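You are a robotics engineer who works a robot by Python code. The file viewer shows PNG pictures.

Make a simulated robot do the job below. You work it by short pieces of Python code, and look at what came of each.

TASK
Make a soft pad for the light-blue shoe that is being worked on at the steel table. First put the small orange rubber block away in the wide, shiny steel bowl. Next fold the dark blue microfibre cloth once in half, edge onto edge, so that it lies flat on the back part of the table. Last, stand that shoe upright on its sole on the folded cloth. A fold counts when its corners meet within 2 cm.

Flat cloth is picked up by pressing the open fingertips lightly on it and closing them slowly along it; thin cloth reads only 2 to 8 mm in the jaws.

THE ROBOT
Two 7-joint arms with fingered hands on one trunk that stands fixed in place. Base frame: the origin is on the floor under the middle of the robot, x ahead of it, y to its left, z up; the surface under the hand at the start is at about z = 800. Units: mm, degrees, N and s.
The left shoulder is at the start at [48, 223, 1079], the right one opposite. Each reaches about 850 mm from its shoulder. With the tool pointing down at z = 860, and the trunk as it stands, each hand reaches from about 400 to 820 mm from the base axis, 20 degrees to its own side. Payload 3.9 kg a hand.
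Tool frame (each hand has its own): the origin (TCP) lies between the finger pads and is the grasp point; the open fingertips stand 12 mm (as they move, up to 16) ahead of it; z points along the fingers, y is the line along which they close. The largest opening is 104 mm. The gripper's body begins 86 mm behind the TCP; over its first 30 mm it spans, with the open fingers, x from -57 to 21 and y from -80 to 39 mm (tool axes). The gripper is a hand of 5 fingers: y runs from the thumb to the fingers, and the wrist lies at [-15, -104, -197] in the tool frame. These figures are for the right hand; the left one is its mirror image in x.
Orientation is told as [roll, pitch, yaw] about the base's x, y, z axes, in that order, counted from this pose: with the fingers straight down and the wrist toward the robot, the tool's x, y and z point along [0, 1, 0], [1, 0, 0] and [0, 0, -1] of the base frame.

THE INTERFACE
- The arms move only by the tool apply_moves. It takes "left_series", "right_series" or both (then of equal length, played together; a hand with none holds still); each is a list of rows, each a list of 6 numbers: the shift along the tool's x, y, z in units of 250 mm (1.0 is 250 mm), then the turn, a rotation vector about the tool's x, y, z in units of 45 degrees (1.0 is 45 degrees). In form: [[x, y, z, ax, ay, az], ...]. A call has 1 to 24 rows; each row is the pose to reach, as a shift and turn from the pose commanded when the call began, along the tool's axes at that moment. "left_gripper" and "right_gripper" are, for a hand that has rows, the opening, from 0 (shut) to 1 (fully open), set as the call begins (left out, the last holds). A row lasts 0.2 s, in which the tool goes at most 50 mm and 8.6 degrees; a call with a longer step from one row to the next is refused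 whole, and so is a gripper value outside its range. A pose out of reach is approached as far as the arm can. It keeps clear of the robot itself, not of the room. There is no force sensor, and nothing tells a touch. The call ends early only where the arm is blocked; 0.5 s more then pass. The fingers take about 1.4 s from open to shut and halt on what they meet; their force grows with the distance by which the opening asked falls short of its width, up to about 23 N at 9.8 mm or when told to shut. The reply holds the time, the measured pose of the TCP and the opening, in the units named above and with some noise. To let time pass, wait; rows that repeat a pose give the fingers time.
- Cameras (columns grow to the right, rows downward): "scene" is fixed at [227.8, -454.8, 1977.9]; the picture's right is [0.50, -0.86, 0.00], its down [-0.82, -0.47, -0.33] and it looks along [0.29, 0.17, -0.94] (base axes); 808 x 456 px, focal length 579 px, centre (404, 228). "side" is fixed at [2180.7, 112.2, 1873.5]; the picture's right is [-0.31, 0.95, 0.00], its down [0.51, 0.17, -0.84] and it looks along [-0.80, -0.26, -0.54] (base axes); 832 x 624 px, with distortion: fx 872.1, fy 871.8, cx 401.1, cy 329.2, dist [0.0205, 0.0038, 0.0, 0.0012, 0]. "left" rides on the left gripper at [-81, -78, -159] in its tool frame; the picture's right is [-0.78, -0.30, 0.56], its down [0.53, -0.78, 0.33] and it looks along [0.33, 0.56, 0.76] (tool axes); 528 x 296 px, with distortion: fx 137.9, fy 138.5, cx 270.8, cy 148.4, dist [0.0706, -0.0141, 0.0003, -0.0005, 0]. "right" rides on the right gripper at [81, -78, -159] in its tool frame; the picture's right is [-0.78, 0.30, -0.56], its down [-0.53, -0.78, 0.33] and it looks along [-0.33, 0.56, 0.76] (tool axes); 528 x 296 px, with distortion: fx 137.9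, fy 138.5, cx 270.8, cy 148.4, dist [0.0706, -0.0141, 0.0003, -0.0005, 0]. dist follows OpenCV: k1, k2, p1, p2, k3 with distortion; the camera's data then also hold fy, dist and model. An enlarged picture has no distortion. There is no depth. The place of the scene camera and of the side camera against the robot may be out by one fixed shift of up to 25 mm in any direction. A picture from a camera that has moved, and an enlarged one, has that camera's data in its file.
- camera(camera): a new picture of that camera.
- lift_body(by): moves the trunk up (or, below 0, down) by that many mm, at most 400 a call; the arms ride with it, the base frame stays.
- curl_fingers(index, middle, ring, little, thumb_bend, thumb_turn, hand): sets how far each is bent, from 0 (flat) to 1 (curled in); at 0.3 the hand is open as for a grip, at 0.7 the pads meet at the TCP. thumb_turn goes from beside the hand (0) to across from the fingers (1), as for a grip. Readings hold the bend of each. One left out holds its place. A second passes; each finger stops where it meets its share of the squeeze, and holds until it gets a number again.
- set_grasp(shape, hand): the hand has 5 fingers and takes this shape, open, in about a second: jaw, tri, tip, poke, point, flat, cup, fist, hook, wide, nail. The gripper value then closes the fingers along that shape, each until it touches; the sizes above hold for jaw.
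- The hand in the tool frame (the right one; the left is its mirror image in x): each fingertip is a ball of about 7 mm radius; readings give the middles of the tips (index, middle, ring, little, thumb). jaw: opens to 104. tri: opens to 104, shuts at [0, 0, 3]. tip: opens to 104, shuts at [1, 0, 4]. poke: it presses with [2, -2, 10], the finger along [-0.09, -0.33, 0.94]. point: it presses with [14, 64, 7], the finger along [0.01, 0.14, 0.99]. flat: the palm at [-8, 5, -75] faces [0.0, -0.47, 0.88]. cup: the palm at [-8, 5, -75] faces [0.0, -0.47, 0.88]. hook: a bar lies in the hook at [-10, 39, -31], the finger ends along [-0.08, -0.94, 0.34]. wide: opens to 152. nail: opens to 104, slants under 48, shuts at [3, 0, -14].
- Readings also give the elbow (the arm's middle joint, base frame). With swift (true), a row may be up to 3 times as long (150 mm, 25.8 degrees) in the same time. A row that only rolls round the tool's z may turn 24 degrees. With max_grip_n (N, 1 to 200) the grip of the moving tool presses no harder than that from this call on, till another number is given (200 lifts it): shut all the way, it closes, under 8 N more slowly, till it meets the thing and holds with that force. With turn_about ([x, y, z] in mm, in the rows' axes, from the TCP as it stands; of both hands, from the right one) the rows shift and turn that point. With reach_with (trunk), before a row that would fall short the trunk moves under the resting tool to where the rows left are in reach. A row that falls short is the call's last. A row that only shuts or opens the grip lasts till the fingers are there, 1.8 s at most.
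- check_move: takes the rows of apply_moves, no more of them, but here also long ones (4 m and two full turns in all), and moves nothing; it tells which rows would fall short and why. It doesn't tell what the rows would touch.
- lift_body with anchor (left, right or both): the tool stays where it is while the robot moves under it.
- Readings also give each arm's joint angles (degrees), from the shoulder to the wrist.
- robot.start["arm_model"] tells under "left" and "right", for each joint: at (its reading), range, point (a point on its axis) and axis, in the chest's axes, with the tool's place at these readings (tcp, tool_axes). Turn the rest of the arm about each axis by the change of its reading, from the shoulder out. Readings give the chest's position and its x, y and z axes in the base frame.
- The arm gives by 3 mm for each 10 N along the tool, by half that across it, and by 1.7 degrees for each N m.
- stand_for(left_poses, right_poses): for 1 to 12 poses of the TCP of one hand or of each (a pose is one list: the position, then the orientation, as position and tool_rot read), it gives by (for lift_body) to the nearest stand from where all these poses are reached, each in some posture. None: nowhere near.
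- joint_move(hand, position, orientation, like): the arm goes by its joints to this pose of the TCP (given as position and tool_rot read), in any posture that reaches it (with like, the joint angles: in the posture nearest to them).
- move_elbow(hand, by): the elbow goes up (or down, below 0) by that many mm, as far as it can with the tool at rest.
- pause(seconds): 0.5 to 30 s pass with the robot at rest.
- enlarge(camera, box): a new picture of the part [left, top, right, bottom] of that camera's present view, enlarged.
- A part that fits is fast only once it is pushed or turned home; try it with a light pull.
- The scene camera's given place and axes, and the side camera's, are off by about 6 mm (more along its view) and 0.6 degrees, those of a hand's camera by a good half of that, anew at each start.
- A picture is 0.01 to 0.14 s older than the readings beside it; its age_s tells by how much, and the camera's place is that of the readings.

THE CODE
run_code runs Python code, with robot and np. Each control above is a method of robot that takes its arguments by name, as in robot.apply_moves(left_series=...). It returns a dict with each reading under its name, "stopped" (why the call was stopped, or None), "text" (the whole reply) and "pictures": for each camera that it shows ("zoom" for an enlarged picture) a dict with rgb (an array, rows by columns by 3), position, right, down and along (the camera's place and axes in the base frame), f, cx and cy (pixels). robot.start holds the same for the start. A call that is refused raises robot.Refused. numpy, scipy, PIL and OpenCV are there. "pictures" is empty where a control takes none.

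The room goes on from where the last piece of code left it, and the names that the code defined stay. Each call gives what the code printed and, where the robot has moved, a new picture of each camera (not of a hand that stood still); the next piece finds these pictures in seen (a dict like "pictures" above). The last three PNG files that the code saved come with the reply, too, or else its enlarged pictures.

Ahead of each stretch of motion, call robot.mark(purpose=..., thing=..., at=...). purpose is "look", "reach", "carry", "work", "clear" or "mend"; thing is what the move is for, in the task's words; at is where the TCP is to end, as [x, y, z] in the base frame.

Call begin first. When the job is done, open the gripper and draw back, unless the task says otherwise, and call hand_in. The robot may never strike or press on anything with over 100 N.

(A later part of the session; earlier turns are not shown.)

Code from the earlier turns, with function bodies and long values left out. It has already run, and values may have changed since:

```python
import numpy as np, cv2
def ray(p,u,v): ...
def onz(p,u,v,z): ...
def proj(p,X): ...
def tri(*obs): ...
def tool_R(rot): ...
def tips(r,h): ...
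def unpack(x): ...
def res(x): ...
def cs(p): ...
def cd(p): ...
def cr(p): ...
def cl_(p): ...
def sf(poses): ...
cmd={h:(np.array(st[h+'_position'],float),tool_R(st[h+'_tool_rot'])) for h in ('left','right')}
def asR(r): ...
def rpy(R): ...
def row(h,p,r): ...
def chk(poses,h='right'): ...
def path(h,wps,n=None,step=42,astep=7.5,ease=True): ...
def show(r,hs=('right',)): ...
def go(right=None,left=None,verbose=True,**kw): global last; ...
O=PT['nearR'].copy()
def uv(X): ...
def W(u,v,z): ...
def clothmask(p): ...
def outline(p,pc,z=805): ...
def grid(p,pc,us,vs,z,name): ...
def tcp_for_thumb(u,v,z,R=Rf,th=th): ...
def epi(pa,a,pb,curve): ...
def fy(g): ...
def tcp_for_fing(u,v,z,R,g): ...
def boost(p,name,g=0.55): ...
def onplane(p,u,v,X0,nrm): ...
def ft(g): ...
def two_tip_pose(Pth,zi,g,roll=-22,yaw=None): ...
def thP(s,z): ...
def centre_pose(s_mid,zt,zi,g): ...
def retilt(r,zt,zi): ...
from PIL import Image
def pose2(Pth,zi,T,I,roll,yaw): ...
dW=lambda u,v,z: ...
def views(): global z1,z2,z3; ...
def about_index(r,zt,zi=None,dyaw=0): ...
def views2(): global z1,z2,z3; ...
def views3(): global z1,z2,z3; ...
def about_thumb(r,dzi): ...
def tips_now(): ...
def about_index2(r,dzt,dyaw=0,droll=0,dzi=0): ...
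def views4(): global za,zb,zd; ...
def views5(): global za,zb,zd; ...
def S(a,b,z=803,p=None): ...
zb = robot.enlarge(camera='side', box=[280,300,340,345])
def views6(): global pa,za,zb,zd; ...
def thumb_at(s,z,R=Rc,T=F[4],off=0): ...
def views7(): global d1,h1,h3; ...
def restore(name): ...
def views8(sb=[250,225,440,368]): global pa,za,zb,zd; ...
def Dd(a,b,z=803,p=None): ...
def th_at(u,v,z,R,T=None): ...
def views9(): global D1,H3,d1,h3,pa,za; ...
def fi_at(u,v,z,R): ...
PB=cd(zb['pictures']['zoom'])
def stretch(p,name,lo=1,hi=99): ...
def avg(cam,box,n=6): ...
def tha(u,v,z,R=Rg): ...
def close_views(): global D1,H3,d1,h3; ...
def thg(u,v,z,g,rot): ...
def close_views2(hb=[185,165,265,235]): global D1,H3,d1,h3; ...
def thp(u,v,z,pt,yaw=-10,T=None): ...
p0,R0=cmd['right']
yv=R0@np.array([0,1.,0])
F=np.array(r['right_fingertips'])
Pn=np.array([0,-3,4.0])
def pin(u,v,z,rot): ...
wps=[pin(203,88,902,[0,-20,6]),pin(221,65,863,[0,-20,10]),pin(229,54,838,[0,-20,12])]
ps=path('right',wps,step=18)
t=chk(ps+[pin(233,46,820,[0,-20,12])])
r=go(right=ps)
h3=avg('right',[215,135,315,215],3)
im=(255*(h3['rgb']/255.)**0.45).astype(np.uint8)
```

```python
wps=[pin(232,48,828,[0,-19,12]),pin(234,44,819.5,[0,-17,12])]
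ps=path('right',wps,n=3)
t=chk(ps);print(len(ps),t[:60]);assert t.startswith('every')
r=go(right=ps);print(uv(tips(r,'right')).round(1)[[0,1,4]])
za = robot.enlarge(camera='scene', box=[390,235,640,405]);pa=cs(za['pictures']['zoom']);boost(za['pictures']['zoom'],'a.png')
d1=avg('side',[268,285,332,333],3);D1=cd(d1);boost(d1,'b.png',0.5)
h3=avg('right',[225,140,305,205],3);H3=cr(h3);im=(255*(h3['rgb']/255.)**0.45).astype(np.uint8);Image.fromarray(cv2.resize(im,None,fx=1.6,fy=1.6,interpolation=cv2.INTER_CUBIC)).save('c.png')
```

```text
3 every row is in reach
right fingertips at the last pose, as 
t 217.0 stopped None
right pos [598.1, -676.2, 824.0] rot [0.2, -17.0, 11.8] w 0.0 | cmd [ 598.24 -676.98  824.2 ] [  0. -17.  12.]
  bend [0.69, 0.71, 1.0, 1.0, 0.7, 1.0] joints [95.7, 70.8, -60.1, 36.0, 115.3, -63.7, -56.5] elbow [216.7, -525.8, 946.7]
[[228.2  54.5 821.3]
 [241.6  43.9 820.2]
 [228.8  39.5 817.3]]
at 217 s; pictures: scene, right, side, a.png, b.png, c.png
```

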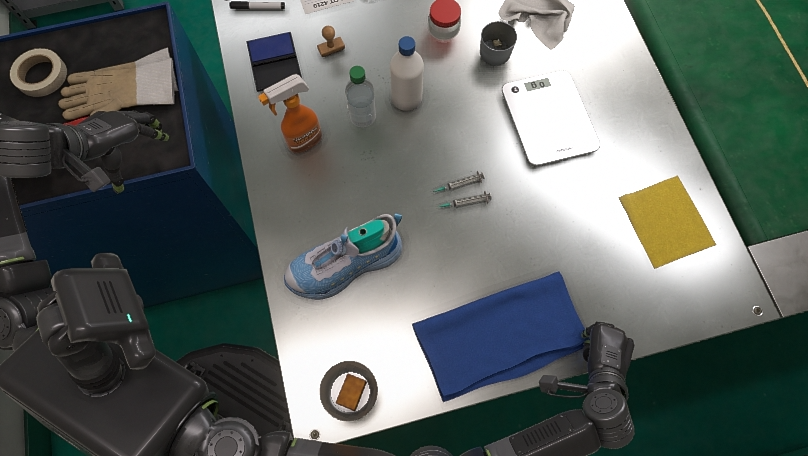

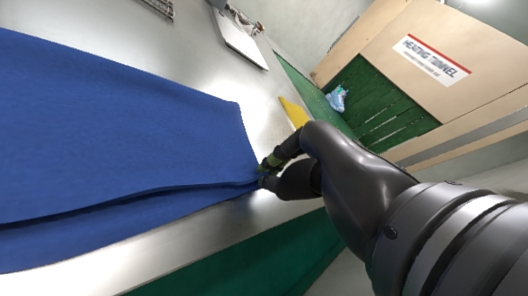

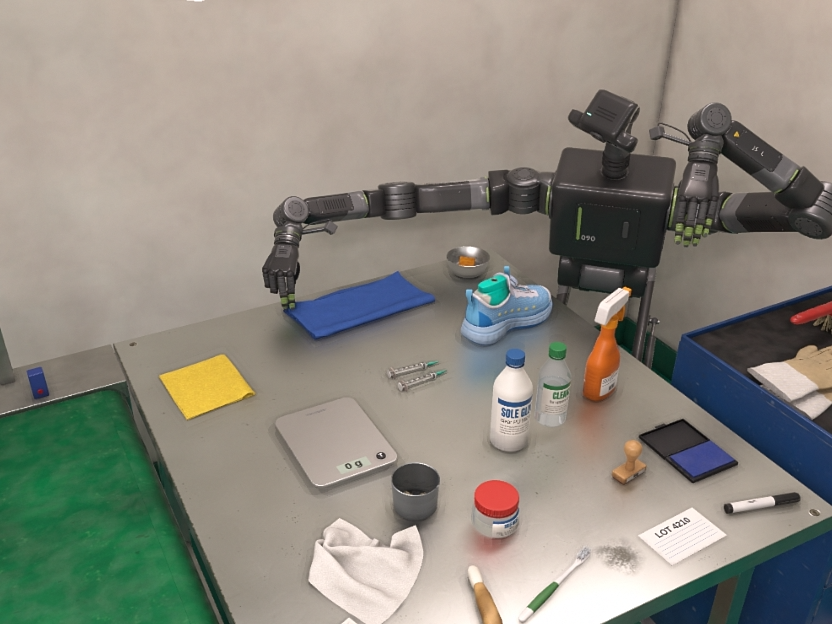

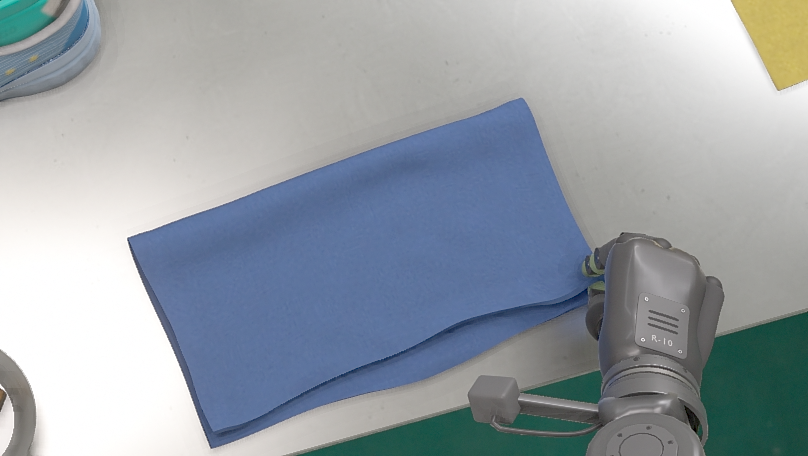

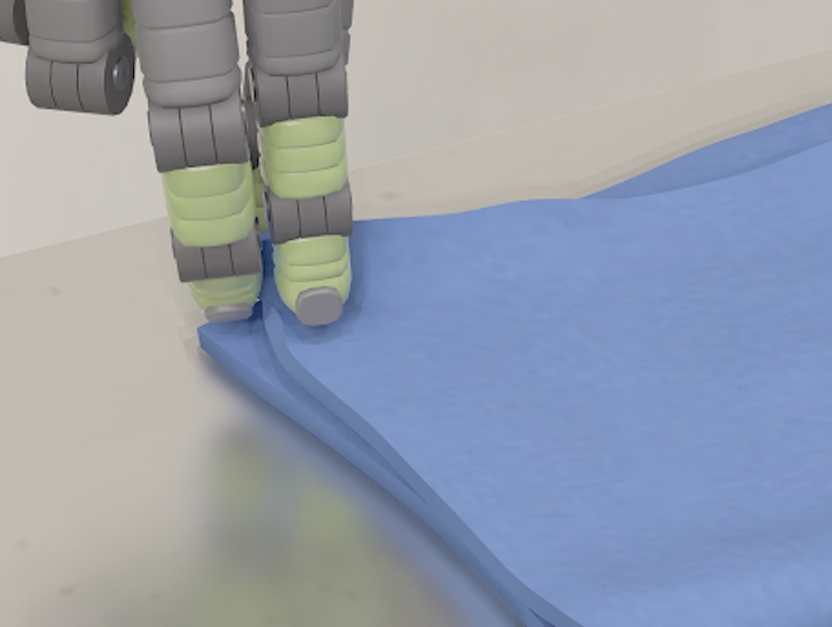

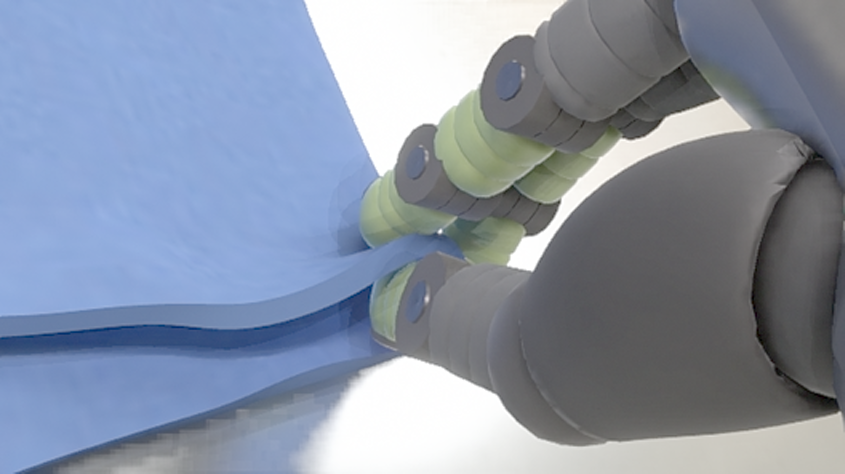

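```python
def thq(u,v,z,g,rot):
    R=tool_R(rot);return (W(u,v,z)-R@np.array([0,-max(11.3,7.8+52.4*g),3.2]),R)
ps=[thq(230,34.5,817.5,0.14,[0,-16,12]),thq(229,27,818,0.29,[0,-14,12]),thq(227,20,819.5,0.36,[0,-13,12]),thq(226,17,823,0.36,[0,-13,12])]
t=chk(ps);print(t[:200]);assert t.startswith('every')
robot.mark(purpose='clear',thing='far corner of the dark blue cloth',at=[float(x) for x in ps[-1][0]])
r=go(right=ps,right_gripper=0.36);print(uv(tips(r,'right')).round(1)[[0,1,4]]);F=np.array(r['right_fingertips'])
za = robot.enlarge(camera='scene', box=[390,235,640,405]);pa=cs(za['pictures']['zoom']);boost(za['pictures']['zoom'],'a.png')
d1=avg('side',[268,285,332,333],3);D1=cd(d1);boost(d1,'b.png',0.5)
h3=avg('right',[225,140,305,205],3);H3=cr(h3);im=(255*(h3['rgb']/255.)**0.45).astype(np.uint8);Image.fromarray(cv2.resize(im,None,fx=1.6,fy=1.6,interpolation=cv2.INTER_CUBIC)).save('c.png')
```

```text
every row is in reach
right fingertips at the last pose, as now bent (base frame): [[598.0, -675.0, 829.0], [600.0, -692.0, 827.0], [583.0, -714.0, 895.0], [584.0, -726.0, 900.0], [588.0, -686.0, 826.
t 218.2 stopped None
right pos [596.5, -686.6, 832.2] rot [0.3, -12.7, 11.9] w 38.0 | cmd [ 596.43 -685.33  832.12] [ -0. -13.  12.]
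  bend [0.56, 0.55, 0.95, 0.97, 0.56, 1.0] joints [104.1, 65.2, -62.4, 24.6, 108.1, -70.4, -58.7] elbow [246.6, -516.1, 963.6]
[[246.8  64.3 834.3]
 [262.3  54.4 833.9]
 [226.3  15.1 823.4]]
at 218 s; pictures: scene, right, side, a.png, b.png, c.png
```

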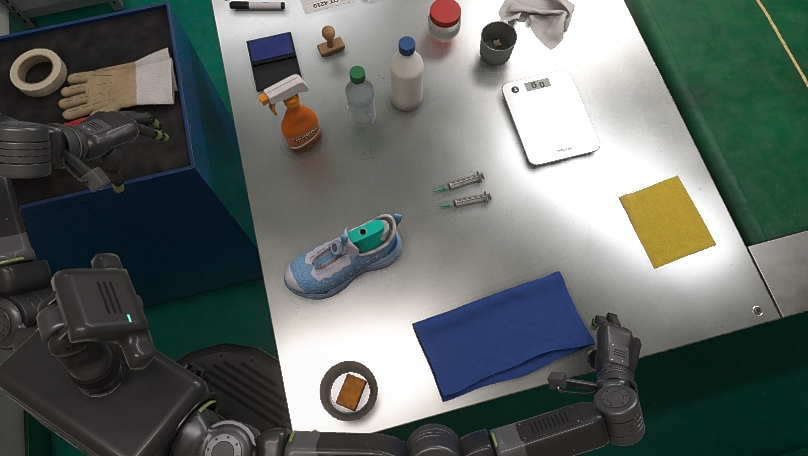

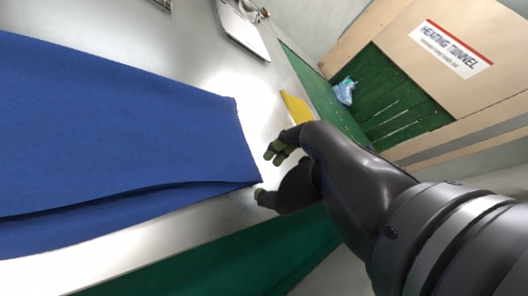

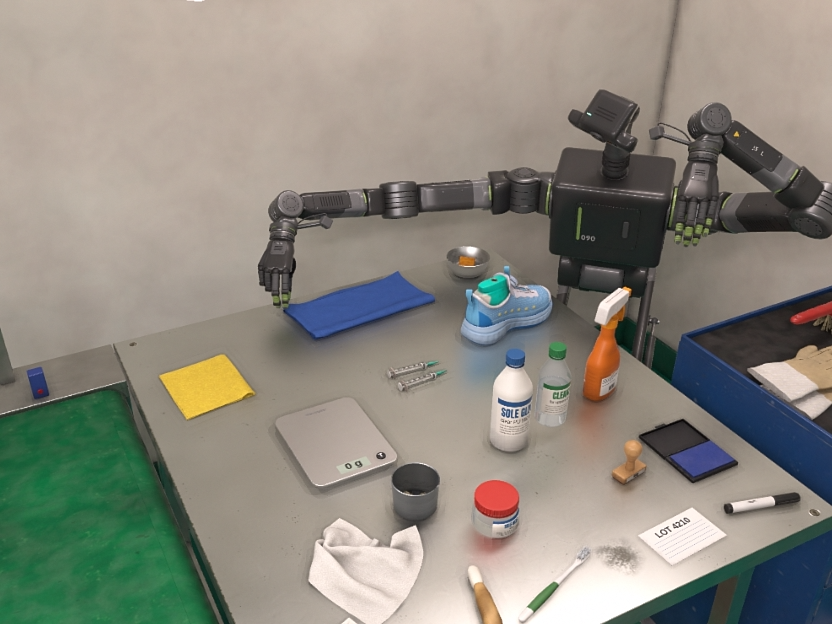

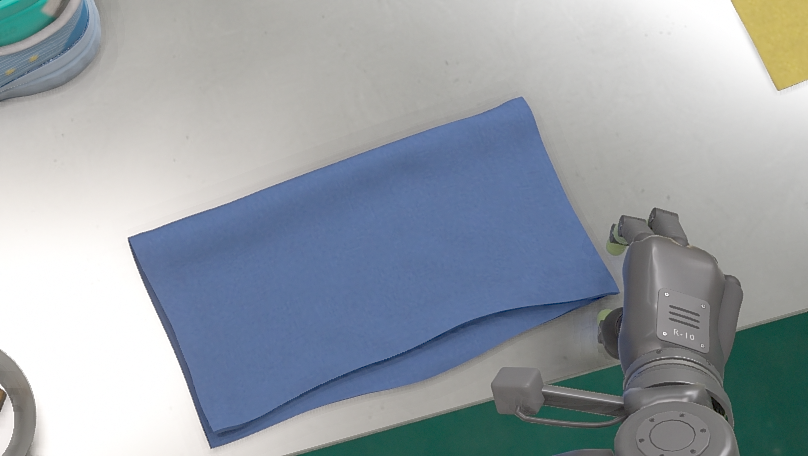

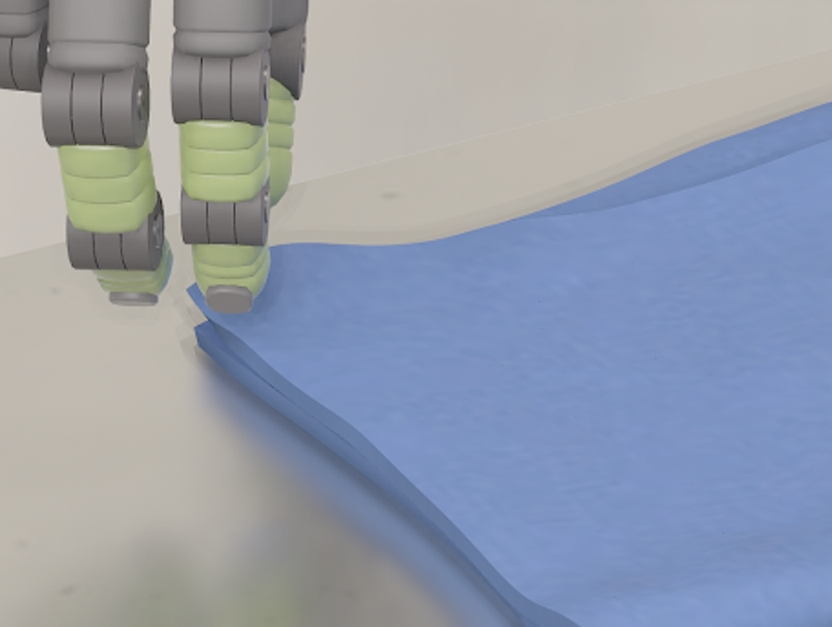

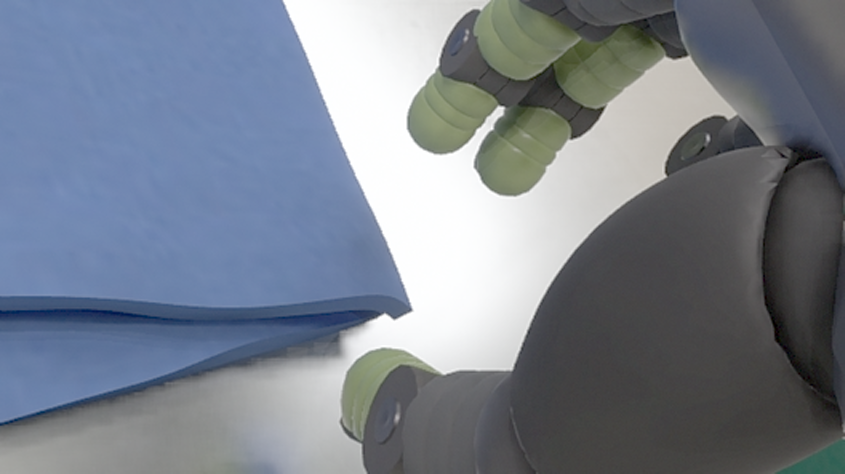

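```python
for n,(a,b,z) in dict(nearfold=(128,238,812),farfold=(522,97,815),nearlow=(211,447,804),neartop=(218,432,808),fartop=(619,293,809),topmid=(400,353,810),lowmid=(412,383,804)).items(): print(n,S(a,b,z).round(1))
X,e=tri((pa,619,293),(D1,192,284));print('far top',uv(X).round(1),np.round(e,1));print('far low',uv(onz(D1,196,326,804)).round(1))
sc=cs(robot.camera(camera='scene')['pictures']['scene']);sd=cd(robot.camera(camera='side')['pictures']['side'])
for a,b in [(298,452),(215,0),(780,318),(625,0),(700,150),(620,198),(678,176),(716,245),(656,268),(440,207),(492,196),(435,190),(484,176)]:
    print((a,b),uv(onz(sc,a,b,800)).round(0))
for a,b in [(115,345),(235,623),(831,520),(500,253)]: print('side',(a,b),uv(onz(sd,a,b,800)).round(0))
print(O,uv(np.array([96,-221,962.])))
s0=cs(robot.start['pictures']['scene']);boost(robot.start['pictures']['scene'],'a.png',0.8)
```

```text
nearfold [-96.3 160.5 812. ]
farfold [226.5 189.6 815. ]
nearlow [-76.3   0.1 804. ]
neartop [-68.9   8.7 808. ]
fartop [247.3  29.9 809. ]
topmid [ 75.7  28.9 810. ]
lowmid [ 78.7   6.6 804. ]
far top [[245.5  29.9 812.9]] [0.5 0.5]
far low [[245.1  30.5 804. ]]
(298, 452) [[-367.  -19.  800.]]
(215, 0) [[-368. 1078.  800.]]
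(780, 318) [[635. -14. 800.]]
(625, 0) [[631. 819. 800.]]
(700, 150) [[637. 382. 800.]]
(620, 198) [[418. 317. 800.]]
(678, 176) [[563. 334. 800.]]
(716, 245) [[575. 163. 800.]]
(656, 268) [[432. 148. 800.]]
(440, 207) [[ 29. 395. 800.]]
(492, 196) [[147. 392. 800.]]
(435, 190) [[ 29. 437. 800.]]
(484, 176) [[144. 442. 800.]]
side (115, 345) [[631.  -5. 800.]]
side (235, 623) [[629. 850. 800.]]
side (831, 520) [[-342. 1105.  800.]]
side (500, 253) [[-376.   13.  800.]]
[ 401.04 -541.47    0.  ] [[-442.37    7.49  962.  ]]
at 218 s; pictures: a.png
```

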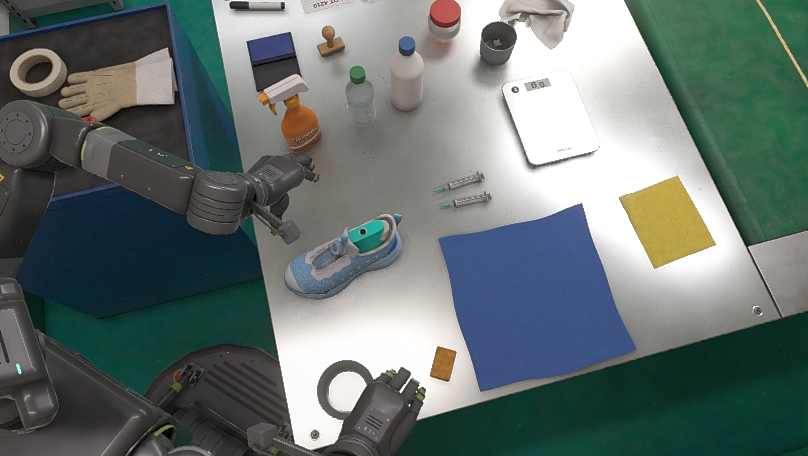

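```python
s3=avg('scene',[270,200,420,310],3);S3=cs(s3);boost(s3,'a.png',0.8)
d3=avg('side',[445,255,573,351],3);D3=cd(d3);boost(d3,'b.png',0.8)
print(uv(np.array([[533.7,-202,934.5],[567.6,-225,933],[596.6,-243.7,937],[504.2,-181,956],[370,-115,815]])).round(0))
```

```text
[[-149.  333.  934.]
 [-109.  341.  933.]
 [ -75.  348.  937.]
 [-184.  326.  956.]
 [-326.  277.  815.]]
at 218 s; pictures: a.png, b.png
```

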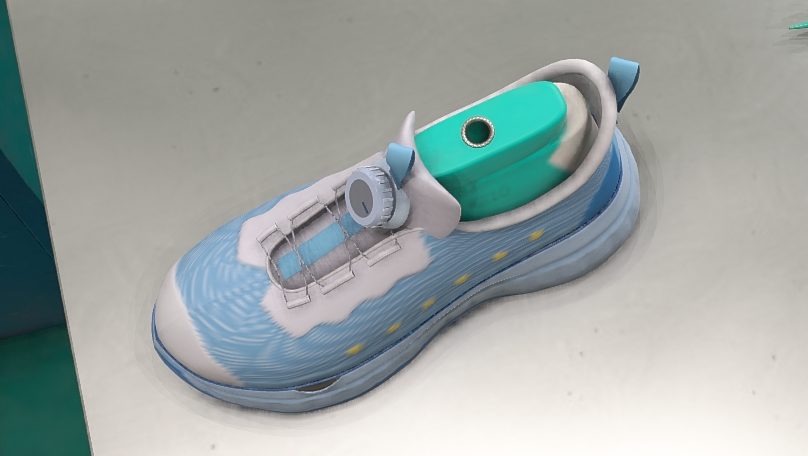

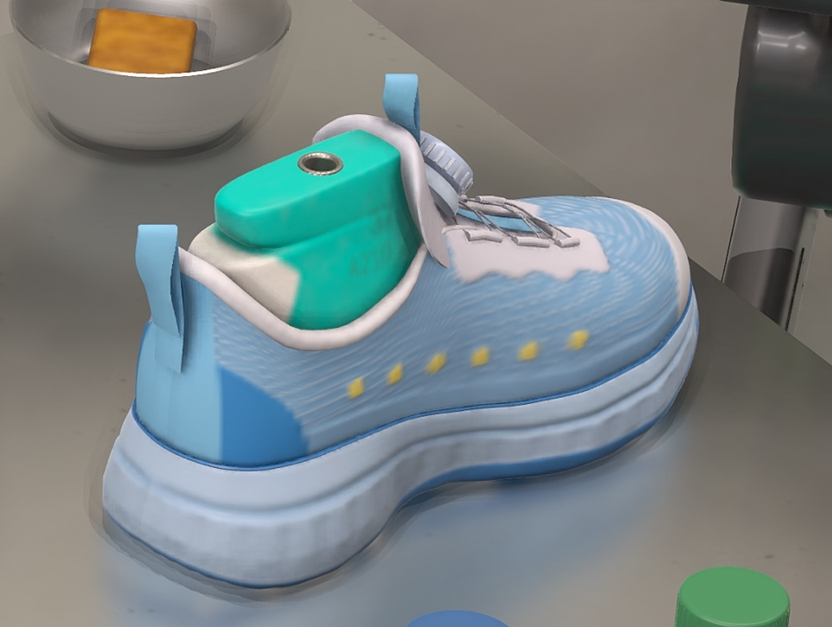

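```python
th_=np.radians(-33.0);SA=np.array([np.cos(th_),np.sin(th_),0]);SB=np.array([-np.sin(th_),np.cos(th_),0]);SO=np.array([533.7,-202,0])
def sh(X): X=np.atleast_2d(X)-SO;return np.c_[X@SA,X@SB,X[:,2]].round(0)
X,e=tri((S3,478,131),(D3,319,163));print('hole',X.round(1),e)
print('scene sole bottom z=804')
for a,b in [(156,345),(185,382),(240,406),(300,412),(360,396),(410,360),(450,320),(490,298),(540,291),(590,272),(628,238),(640,200),(635,160),(620,130)]: print(sh(onz(S3,a,b,806))[0],end=' ')
print('\nside sole bottom z=802')
for a,b in [(104,505),(135,548),(200,577),(275,588),(340,570),(385,535),(410,502),(470,482),(550,475),(620,452),(670,415),(695,365)]: print(sh(onz(D3,a,b,802))[0],end=' ')
print('\nscene welt line z=835')
for a,b in [(154,320),(180,366),(245,391),(330,378),(400,342),(460,301),(520,266),(570,237),(610,205),(619,165)]: print(sh(onz(S3,a,b,835))[0],end=' ')
print('\nside welt line z=835')
for a,b in [(135,410),(165,447),(240,468),(320,455),(400,420),(480,405),(560,392),(640,365),(690,315)]: print(sh(onz(D3,a,b,835))[0],end=' ')
print('\ncollar near (scene) z=890')
for a,b in [(458,227),(500,224),(550,200),(590,165),(608,125)]: print(sh(onz(S3,a,b,890))[0],end=' ')
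print('\ncollar (side) z=890')
for a,b in [(200,268),(260,318),(305,338),(360,328),(405,290),(423,250)]: print(sh(onz(D3,a,b,890))[0],end=' ')
print('\nlast top scene')
for a,b in [(416,138),(432,172),(545,82),(567,112)]: print(sh(onz(S3,a,b,932))[0],end=' ')
print('\nfar outline scene z=860')
for a,b in [(178,262),(240,218),(310,183),(370,157)]: print(sh(onz(S3,a,b,860))[0],end=' ')
X,e=tri((S3,362,197),(D3,447,160));print('\ndial',sh(X),e)
X,e=tri((S3,401,146),(D3,401,76));print('tab',sh(X),e)
X,e=tri((S3,624,60),(D3,158,227));print('heel tab',sh(X),e)
X,e=tri((S3,413,112),(D3,441,264));print('tongue corner +',sh(X),e)
X,e=tri((S3,460,212),(D3,315,140));print('tongue corner -',sh(X),e)
```

```text
hole [ 533.7 -202.3  934.5] [1.0171699022065601, 1.0171699022065506]
scene sole bottom z=804
[-182.   16.  806.] [-176.   -8.  806.] [-157.  -32.  806.] [-131.  -48.  806.] [-101.  -54.  806.] [-72. -49. 806.] [-45. -39. 806.] [-22. -38. 806.] [  2. -46. 806.] [ 29. -48. 806.] [ 54. -41. 806.] [ 69. -26. 806.] [ 76.  -5. 806.] [ 77.  13. 806.] 
side sole bottom z=802
[ 59. -38. 802.] [ 70. -11. 802.] [ 65.  17. 802.] [ 50.  38. 802.] [ 25.  44. 802.] [ -2.  38. 802.] [-24.  29. 802.] [-50.  33. 802.] [-75.  48. 802.] [-106.   53.  802.] [-138.   48.  802.] [-171.   30.  802.] 
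scene welt line z=835
[-176.   19.  835.] [-173.   -8.  835.] [-150.  -34.  835.] [-111.  -47.  835.] [-73. -46. 835.] [-38. -41. 835.] [ -3. -38. 835.] [ 25. -36. 835.] [ 50. -30. 835.] [ 64. -13. 835.] 
side welt line z=835
[ 45. -40. 835.] [ 54. -15. 835.] [ 43.  11. 835.] [ 16.  23. 835.] [-21.  24. 835.] [-50.  35. 835.] [-78.  47. 835.] [-113.   53.  835.] [-152.   40.  835.] 
collar near (scene) z=890
[-26. -23. 890.] [ -7. -31. 890.] [ 19. -31. 890.] [ 44. -24. 890.] [ 60.  -9. 890.] 
collar (side) z=890
[ 27. -29. 890.] [ 34.   8. 890.] [ 32.  27. 890.] [ 13.  35. 890.] [-17.  26. 890.] [-41.  11. 890.] 
last top scene
[-27.  11. 932.] [-28.  -7. 932.] [ 38.   9. 932.] [ 40.  -9. 932.] 
far outline scene z=860
[-152.   32.  860.] [-117.   39.  860.] [-79.  40. 860.] [-47.  38. 860.] 
dial [[-61.   2. 915.]] [0.4971483368795323, 0.497148336879528]
tab [[-36.   1. 956.]] [1.0358708352699175, 1.035870835270038]
heel tab [[ 75.  -0. 937.]] [0.937988744104271, 0.9379887441042504]
tongue corner + [[-22.  35. 902.]] [1.289955054539122, 1.2899550545391667]
tongue corner - [[-24. -27. 923.]] [0.08757937894532929, 0.08757937894533876]
at 218 s; pictures: none, as the robot has not moved
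```

```python
def short(t): return 'ok' if t.startswith('every') else t.split('\n')[0][:170]
G=SO-35*SA-3*SB+np.array([0,0,883.])
for roll in (0,-6,-12,-18):
    print('roll',roll)
    base=[(W(150,110,900),tool_R([0,-5,0])),(G+[0,0,130],tool_R([roll,0,57])),(G,tool_R([roll,0,57]))]
    print('  pick',short(chk(base)))
    for u in (165,185,205):
        seq=base+[(G+[0,0,50],tool_R([roll,0,57])),(W(u,128,925),tool_R([roll,0,49])),(W(u,128,890),tool_R([roll,0,49])),(W(u-20,128,1000),tool_R([roll-8,0,49]))]
        print('  place',u,short(chk(seq)))
print('drag',short(chk([(W(125,100,850),tool_R([0,0,-10])),(W(125,100,817),tool_R([0,0,-10])),(W(225,130,817),tool_R([0,0,-14]))])))
```

```text
roll 0
  pick ok
  place 165 right hand would fall short: row 5, 6, 7 (row 5: the arm is stretched; short by 27.0 mm and 0.0 degrees; another posture of the arm reaches the last pose; with reach_with
  place 185 right hand would fall short: row 5, 6, 7 (row 5: the arm is stretched; short by 51.0 mm and 1.0 degrees; no clear posture reaches the last pose from here; it does with th
  place 205 right hand would fall short: row 5, 6, 7 (row 5: the arm is stretched; short by 74.0 mm and 1.0 degrees; no clear posture reaches the last pose from here; it does with th
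roll -6
  pick ok
  place 165 ok
  place 185 right hand would fall short: row 5, 6, 7 (row 5: the arm is stretched; short by 24.0 mm and 0.0 degrees; another posture of the arm reaches the last pose; with reach_with
  place 205 right hand would fall short: row 5, 6, 7 (row 5: the arm is stretched; short by 48.0 mm and 1.0 degrees; no clear posture reaches the last pose from here; it does with th
roll -12
  pick ok
  place 165 ok
  place 185 ok
  place 205 right hand would fall short: row 5, 6, 7 (row 5: the arm is stretched; short by 23.0 mm and 0.0 degrees; another posture of the arm reaches the last pose; with reach_with
roll -18
  pick ok
  place 165 ok
  place 185 ok
  place 205 ok
drag ok
at 218 s; pictures: scene, side
```

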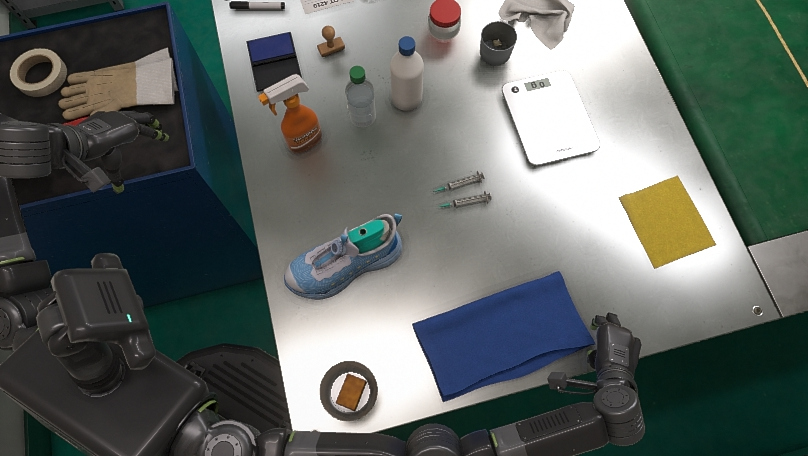

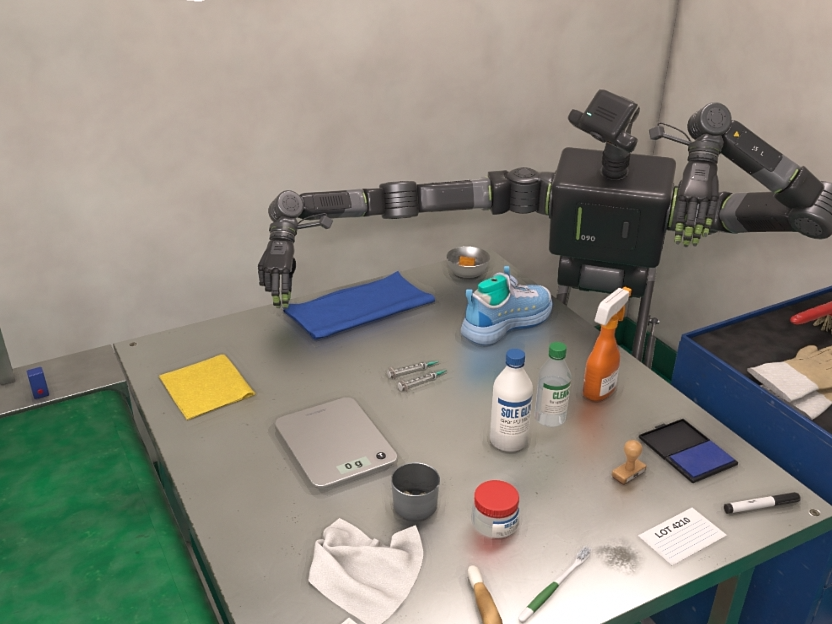

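```python
p0,R0=cmd['right']
Rd=tool_R([0,-0.4,-6])
wps=[(p0+dW(-8,4,18),tool_R([0,-12,11])),(W(175,78,856),tool_R([0,-6,2])),(W(128,102,838),Rd),(W(122,104,816.8),Rd)]
ps=path('right',wps,step=28)
t=chk(ps);print(len(ps),t[:260]);assert t.startswith('every')
robot.mark(purpose='reach',thing='folded dark blue microfibre cloth',at=[float(x) for x in ps[-1][0]])
r=go(right=ps,right_gripper=0.8);print(uv(tips(r,'right')).round(1)[[0,1,4]]);F=np.array(r['right_fingertips'])
views8([265,245,445,380])
```

```text
8 every row is in reach
right fingertips at the last pose, as now bent (base frame): [[588.0, -549.0, 813.0], [586.0, -567.0, 813.0], [551.0, -580.0, 872.0], [549.0, -592.0, 880.0], [534.0, -553.0, 814.0]]
t 220.3 stopped None
right pos [561.3, -555.4, 818.1] rot [0.1, -0.2, -6.1] w 84.0 | cmd [ 560.74 -555.43  816.8 ] [ 0.  -0.4 -6. ]
  bend [0.38, 0.38, 0.95, 0.96, 0.37, 0.99] joints [103.9, 82.7, -76.0, 84.2, 83.5, -63.7, 8.2] elbow [155.1, -546.2, 961.4]
[[154.6 142.5 813.6]
 [165.7 128.9 814.5]
 [ 83.6  72.7 814.6]]
at 220 s; pictures: scene, right, side, a.png, b.png, c.png
```

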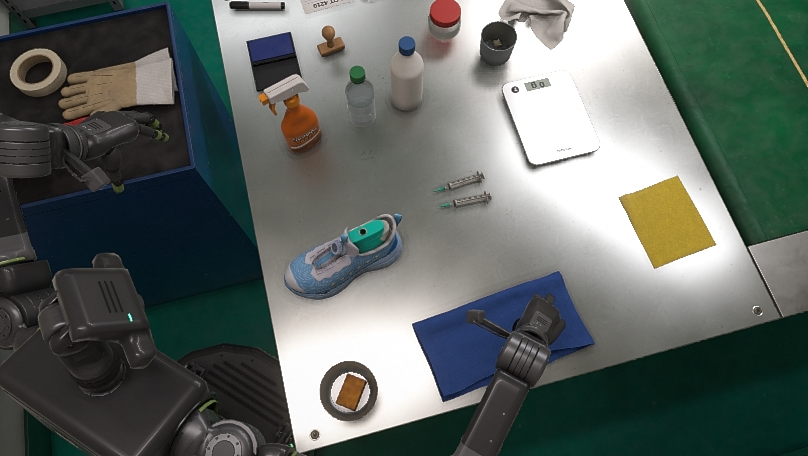

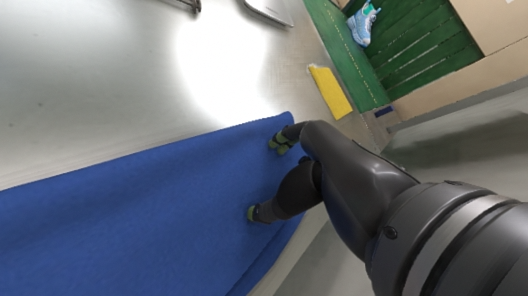

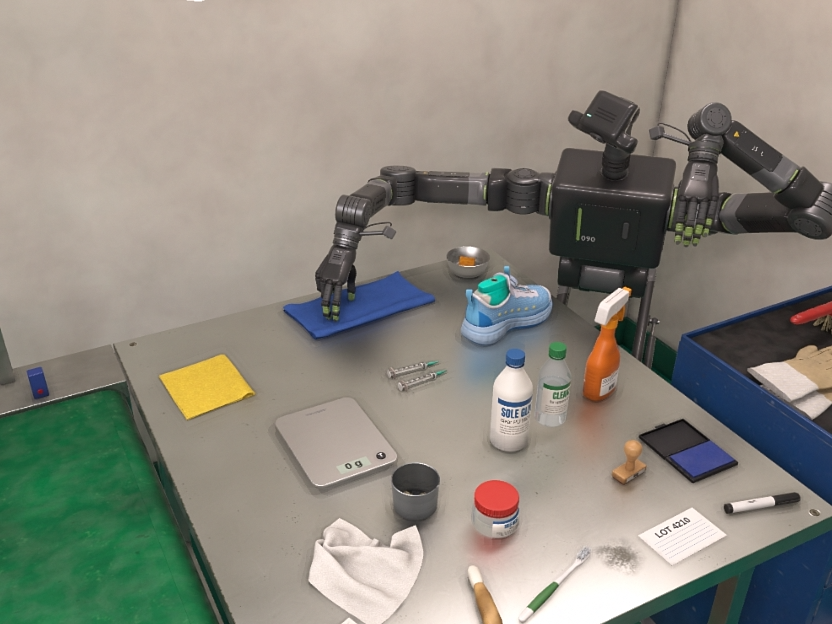

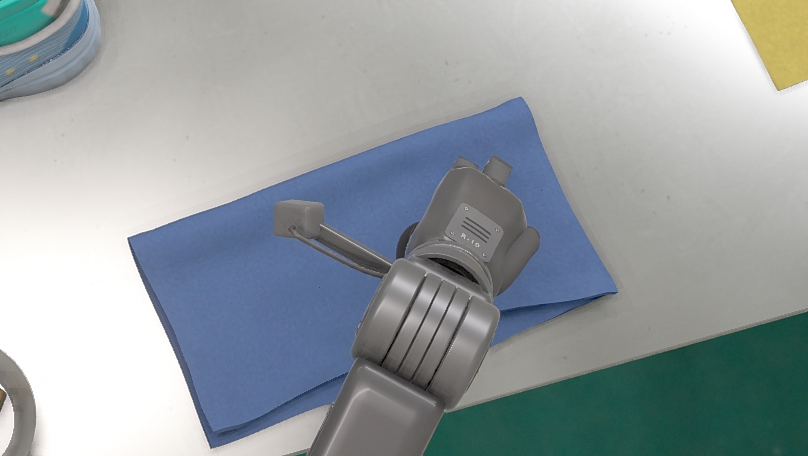

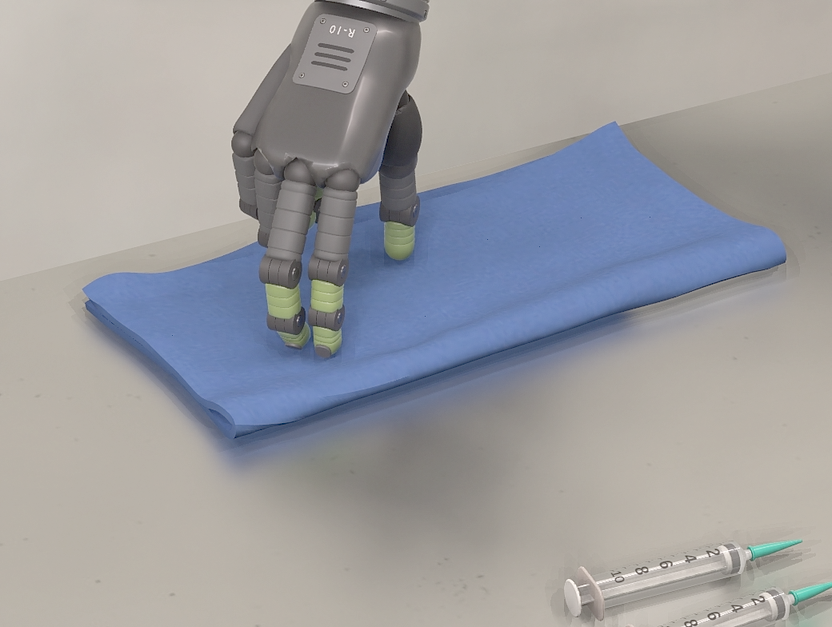

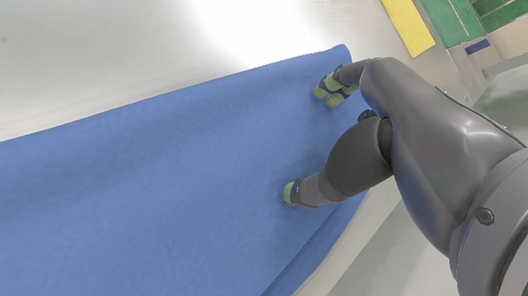

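```python
Re=tool_R([0,-0.4,-8.5])
ps=path('right',[(W(218,132,816.4),Re)],step=13)
t=chk(ps);print(len(ps),t[:60]);assert t.startswith('every')
robot.mark(purpose='carry',thing='folded dark blue microfibre cloth',at=[float(x) for x in ps[-1][0]])
r=go(right=ps);print(uv(tips(r,'right')).round(1)[[0,1,4]])
def views10():
    global za,zb,pa,PB
    za = robot.enlarge(camera='scene', box=[430,215,680,385]);pa=cs(za['pictures']['zoom']);boost(za['pictures']['zoom'],'a.png')
    zb = robot.enlarge(camera='side', box=[240,255,420,390]);PB=cd(zb['pictures']['zoom']);boost(zb['pictures']['zoom'],'b.png')
views10()
```

```text
8 every row is in reach
right fingertips at the last pose, as 
t 222.4 stopped None
right pos [648.5, -603.9, 817.1] rot [0.2, -0.4, -8.6] w 84.0 | cmd [ 648.05 -604.19  816.4 ] [ 0.  -0.4 -8.5]
  bend [0.37, 0.38, 0.95, 0.96, 0.39, 0.99] joints [108.1, 64.1, -77.6, 50.4, 85.9, -62.9, -6.3] elbow [257.1, -506.3, 965.3]
[[252.4 168.6 812.5]
 [262.4 155.1 813.6]
 [178.6 103.3 813.9]]
at 222 s; pictures: scene, right, side, a.png, b.png
```

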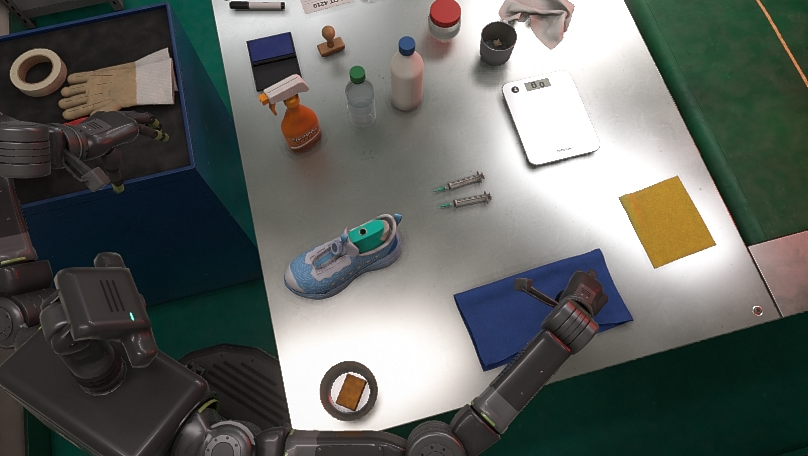

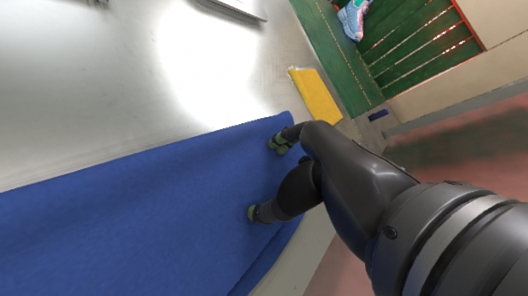

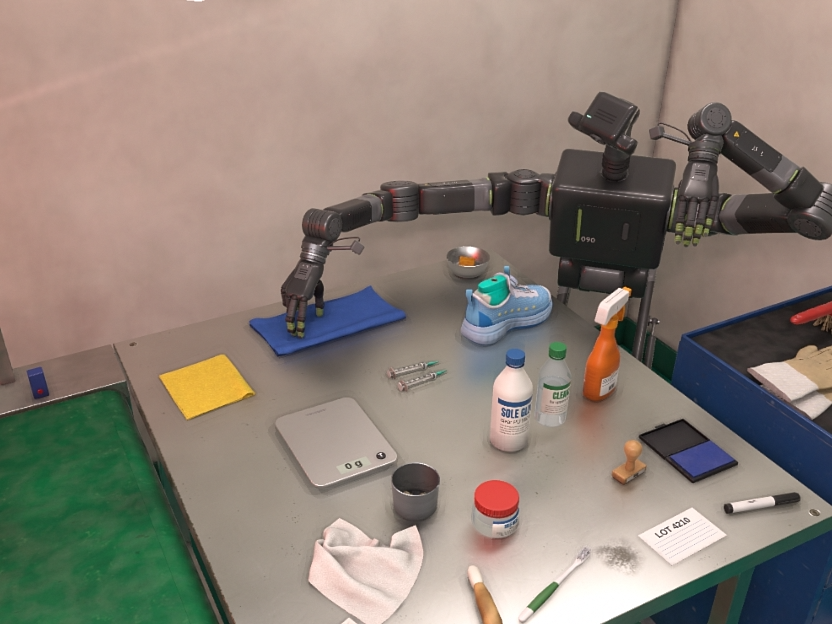

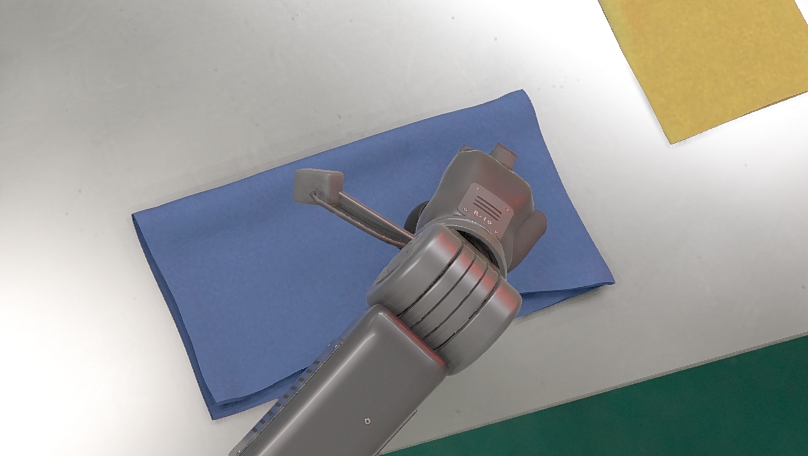

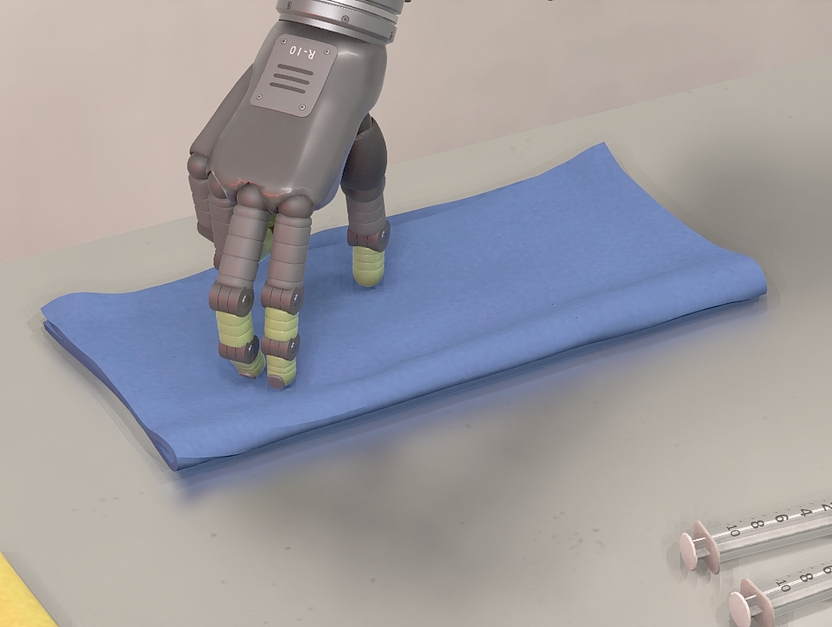

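```python
s4=avg('scene',[465,345,525,385],4);S4=cs(s4);boost(s4,'a.png',0.5)
d4=avg('side',[350,275,398,311],4);D4=cd(d4);boost(d4,'b.png',0.45)
s5=avg('scene',[600,295,660,335],4);S5=cs(s5);boost(s5,'c.png',0.5)
for n,(a,b,z) in dict(nearfold=(132,214,812),farfold=(523,89,815),nearlow=(212,419,804),neartop=(217,404,810),fartop=(615,283,811)).items(): print(n,S(a,b,z).round(1))
```

```text
nearfold [  1.3 196.9 812. ]
farfold [325.7 215.7 815. ]
nearlow [ 16.6  35.7 804. ]
neartop [ 22.4  44.7 810. ]
fartop [339.  55. 811.]
at 222 s; pictures: a.png, b.png, c.png
```

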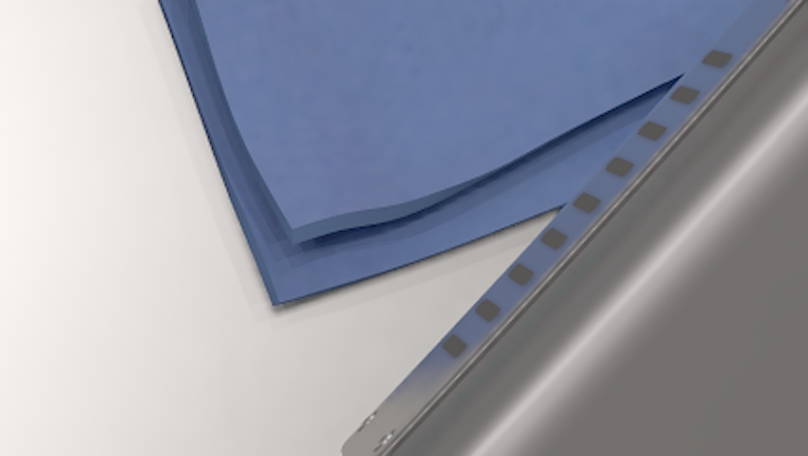

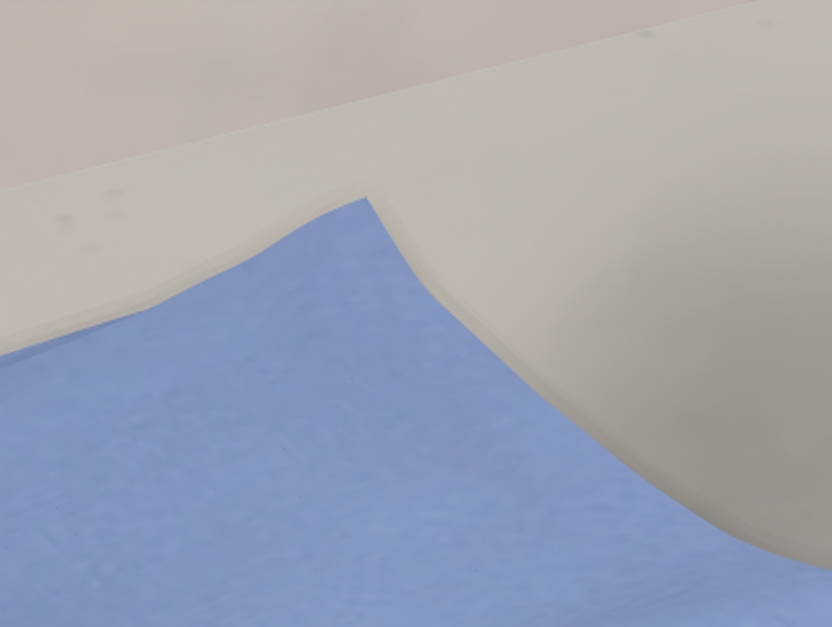

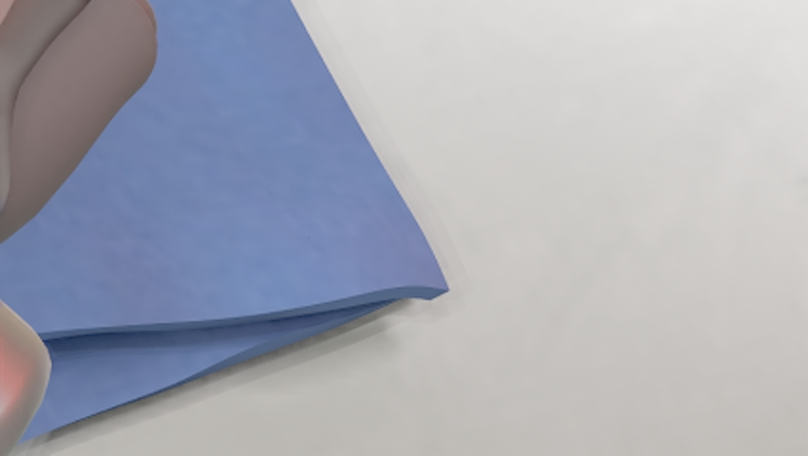

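```python
X,e=tri((S4,294,230),(D4,367,197));print('near top (upper face)',uv(X).round(1),np.round(e,1))
L=onz(S4,275,302,804);print('near low',uv(L).round(1),'dist',np.linalg.norm(X-L).round(1),'plan',np.linalg.norm((X-L)[:2]).round(1))
print('under face', uv(onz(S4,294,244,X[2]-3)).round(1))
d5=avg('side',[236,306,284,342],4);D5=cd(d5);boost(d5,'a.png',0.45)
print(proj(D4,L))
```

```text
near top (upper face) [[ 20.9  44.8 820.2]] [0.4 0.4]
near low [[ 17.   35.1 804. ]] dist 19.3 plan 10.5
under face [[ 21.   42.6 817.2]]
[[363.   251.51]]
at 222 s; pictures: a.png
```

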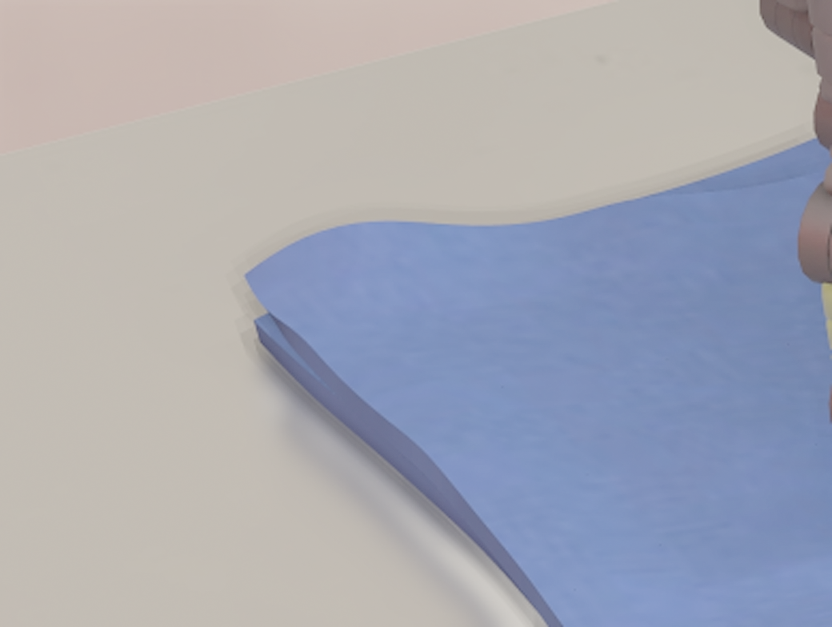

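```python
def find_pics(o,name,depth=0):
    out=[]
    if isinstance(o,dict):
        if 'rgb' in o and 'position' in o: out.append((name,o))
        elif depth<3:
            for k,v in o.items():
                if isinstance(v,dict): out+=find_pics(v,name+'.'+str(k),depth+1)
    return out
allp=[];ids=set()
for k,v in list(globals().items()):
    if k.startswith('__'): continue
    for n,p in find_pics(v,k):
        if id(p['rgb']) in ids: continue
        ids.add(id(p['rgb']));allp.append((n,p))
for n,p in allp:
    pos=np.array(p['position']);cam='side' if pos[0]>2000 else ('scene' if pos[2]>1900 else 'hand')
    print(n,cam,round(p['f']),end=' | ')
```

```text
seen.scene scene 579 | seen.right hand 138 | seen.left hand 138 | seen.side side 872 | st.pictures.scene scene 579 | st.pictures.right hand 138 | st.pictures.left hand 138 | st.pictures.side side 872 | z1.pictures.zoom scene 2638 | z2.pictures.zoom scene 2398 | D side 2017 | zz_scene_270 scene 2398 | zz_side_450 side 5472 | zz_scene_400 scene 4397 | ZR hand 230 | ZL hand 178 | ZF side 3422 | ZS2 scene 3769 | ZR2 hand 436 | ZD2 side 5584 | sd side 872 | A scene 1702 | s2 scene 2638 | E scene 2750 | E2 side 4838 | B side 3628 | Cc hand 323 | d.pictures.side side 872 | now scene 579 | Z hand 610 | B2 side 9070 | A2 scene 2777 | Z2 hand 862 | B0 side 9070 | Z0 hand 398 | B3 side 8160 | B4 side 12101 | B5 side 13256 | A5 scene 3596 | A6 scene 3880 | B6 side 13256 | B7 side 12084 | A7 scene 3880 | pz hand 610 | Abef scene 1702 | A1 scene 2638 | z3.pictures.zoom hand 518 | zz scene 2638 | za.pictures.zoom scene 1552 | zb.pictures.zoom side 4032 | pd side 10935 | ps_ scene 2398 | zc.pictures.right hand 138 | zd.pictures.zoom hand 204 | pb side 6597 | z4.pictures.zoom scene 1702 | base_scene scene 1649 | h1 hand 520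 | h2.pictures.zoom hand 1208 | s1 scene 6596 | d1 side 11337 | PH hand 204 | h3 hand 638 | H1b hand 417 | D1b side 9070 | h4.pictures.zoom hand 518 | d2 side 7826 | l1 hand 279 | sc scene 579 | s3 scene 2398 | d3 side 5680 | s4 scene 6596 | d4 side 13256 | s5 scene 6596 | d5 side 13256 |
at 222 s; pictures: none, as the robot has not moved
```

```python
def tile(ps,name,w=520,h=390,cols=3):
    ims=[]
    for n,p in ps:
        im=cv2.resize((255*(np.clip(p['rgb'],0,255)/255.)**0.5).astype(np.uint8),(w,h),interpolation=cv2.INTER_AREA).copy();cv2.putText(im,n,(5,20),cv2.FONT_HERSHEY_SIMPLEX,0.7,(255,0,0),2);ims.append(im)
    while len(ims)%cols: ims.append(np.zeros_like(ims[0]))
    Image.fromarray(np.vstack([np.hstack(ims[i:i+cols]) for i in range(0,len(ims),cols)])).save(name)
dd=dict(allp)
tile([(n,dd[n]) for n in ['D','ZF','E2','B','pb','ZD2']],'a.png')
tile([(n,dd[n]) for n in ['B2','B3','B4','B5','pd','D1b']],'b.png')
tile([(n,dd[n]) for n in ['Abef','A','z4.pictures.zoom','base_scene','E','A2']],'c.png',w=560,h=316)
```

```text
at 222 s; pictures: a.png, b.png, c.png
```

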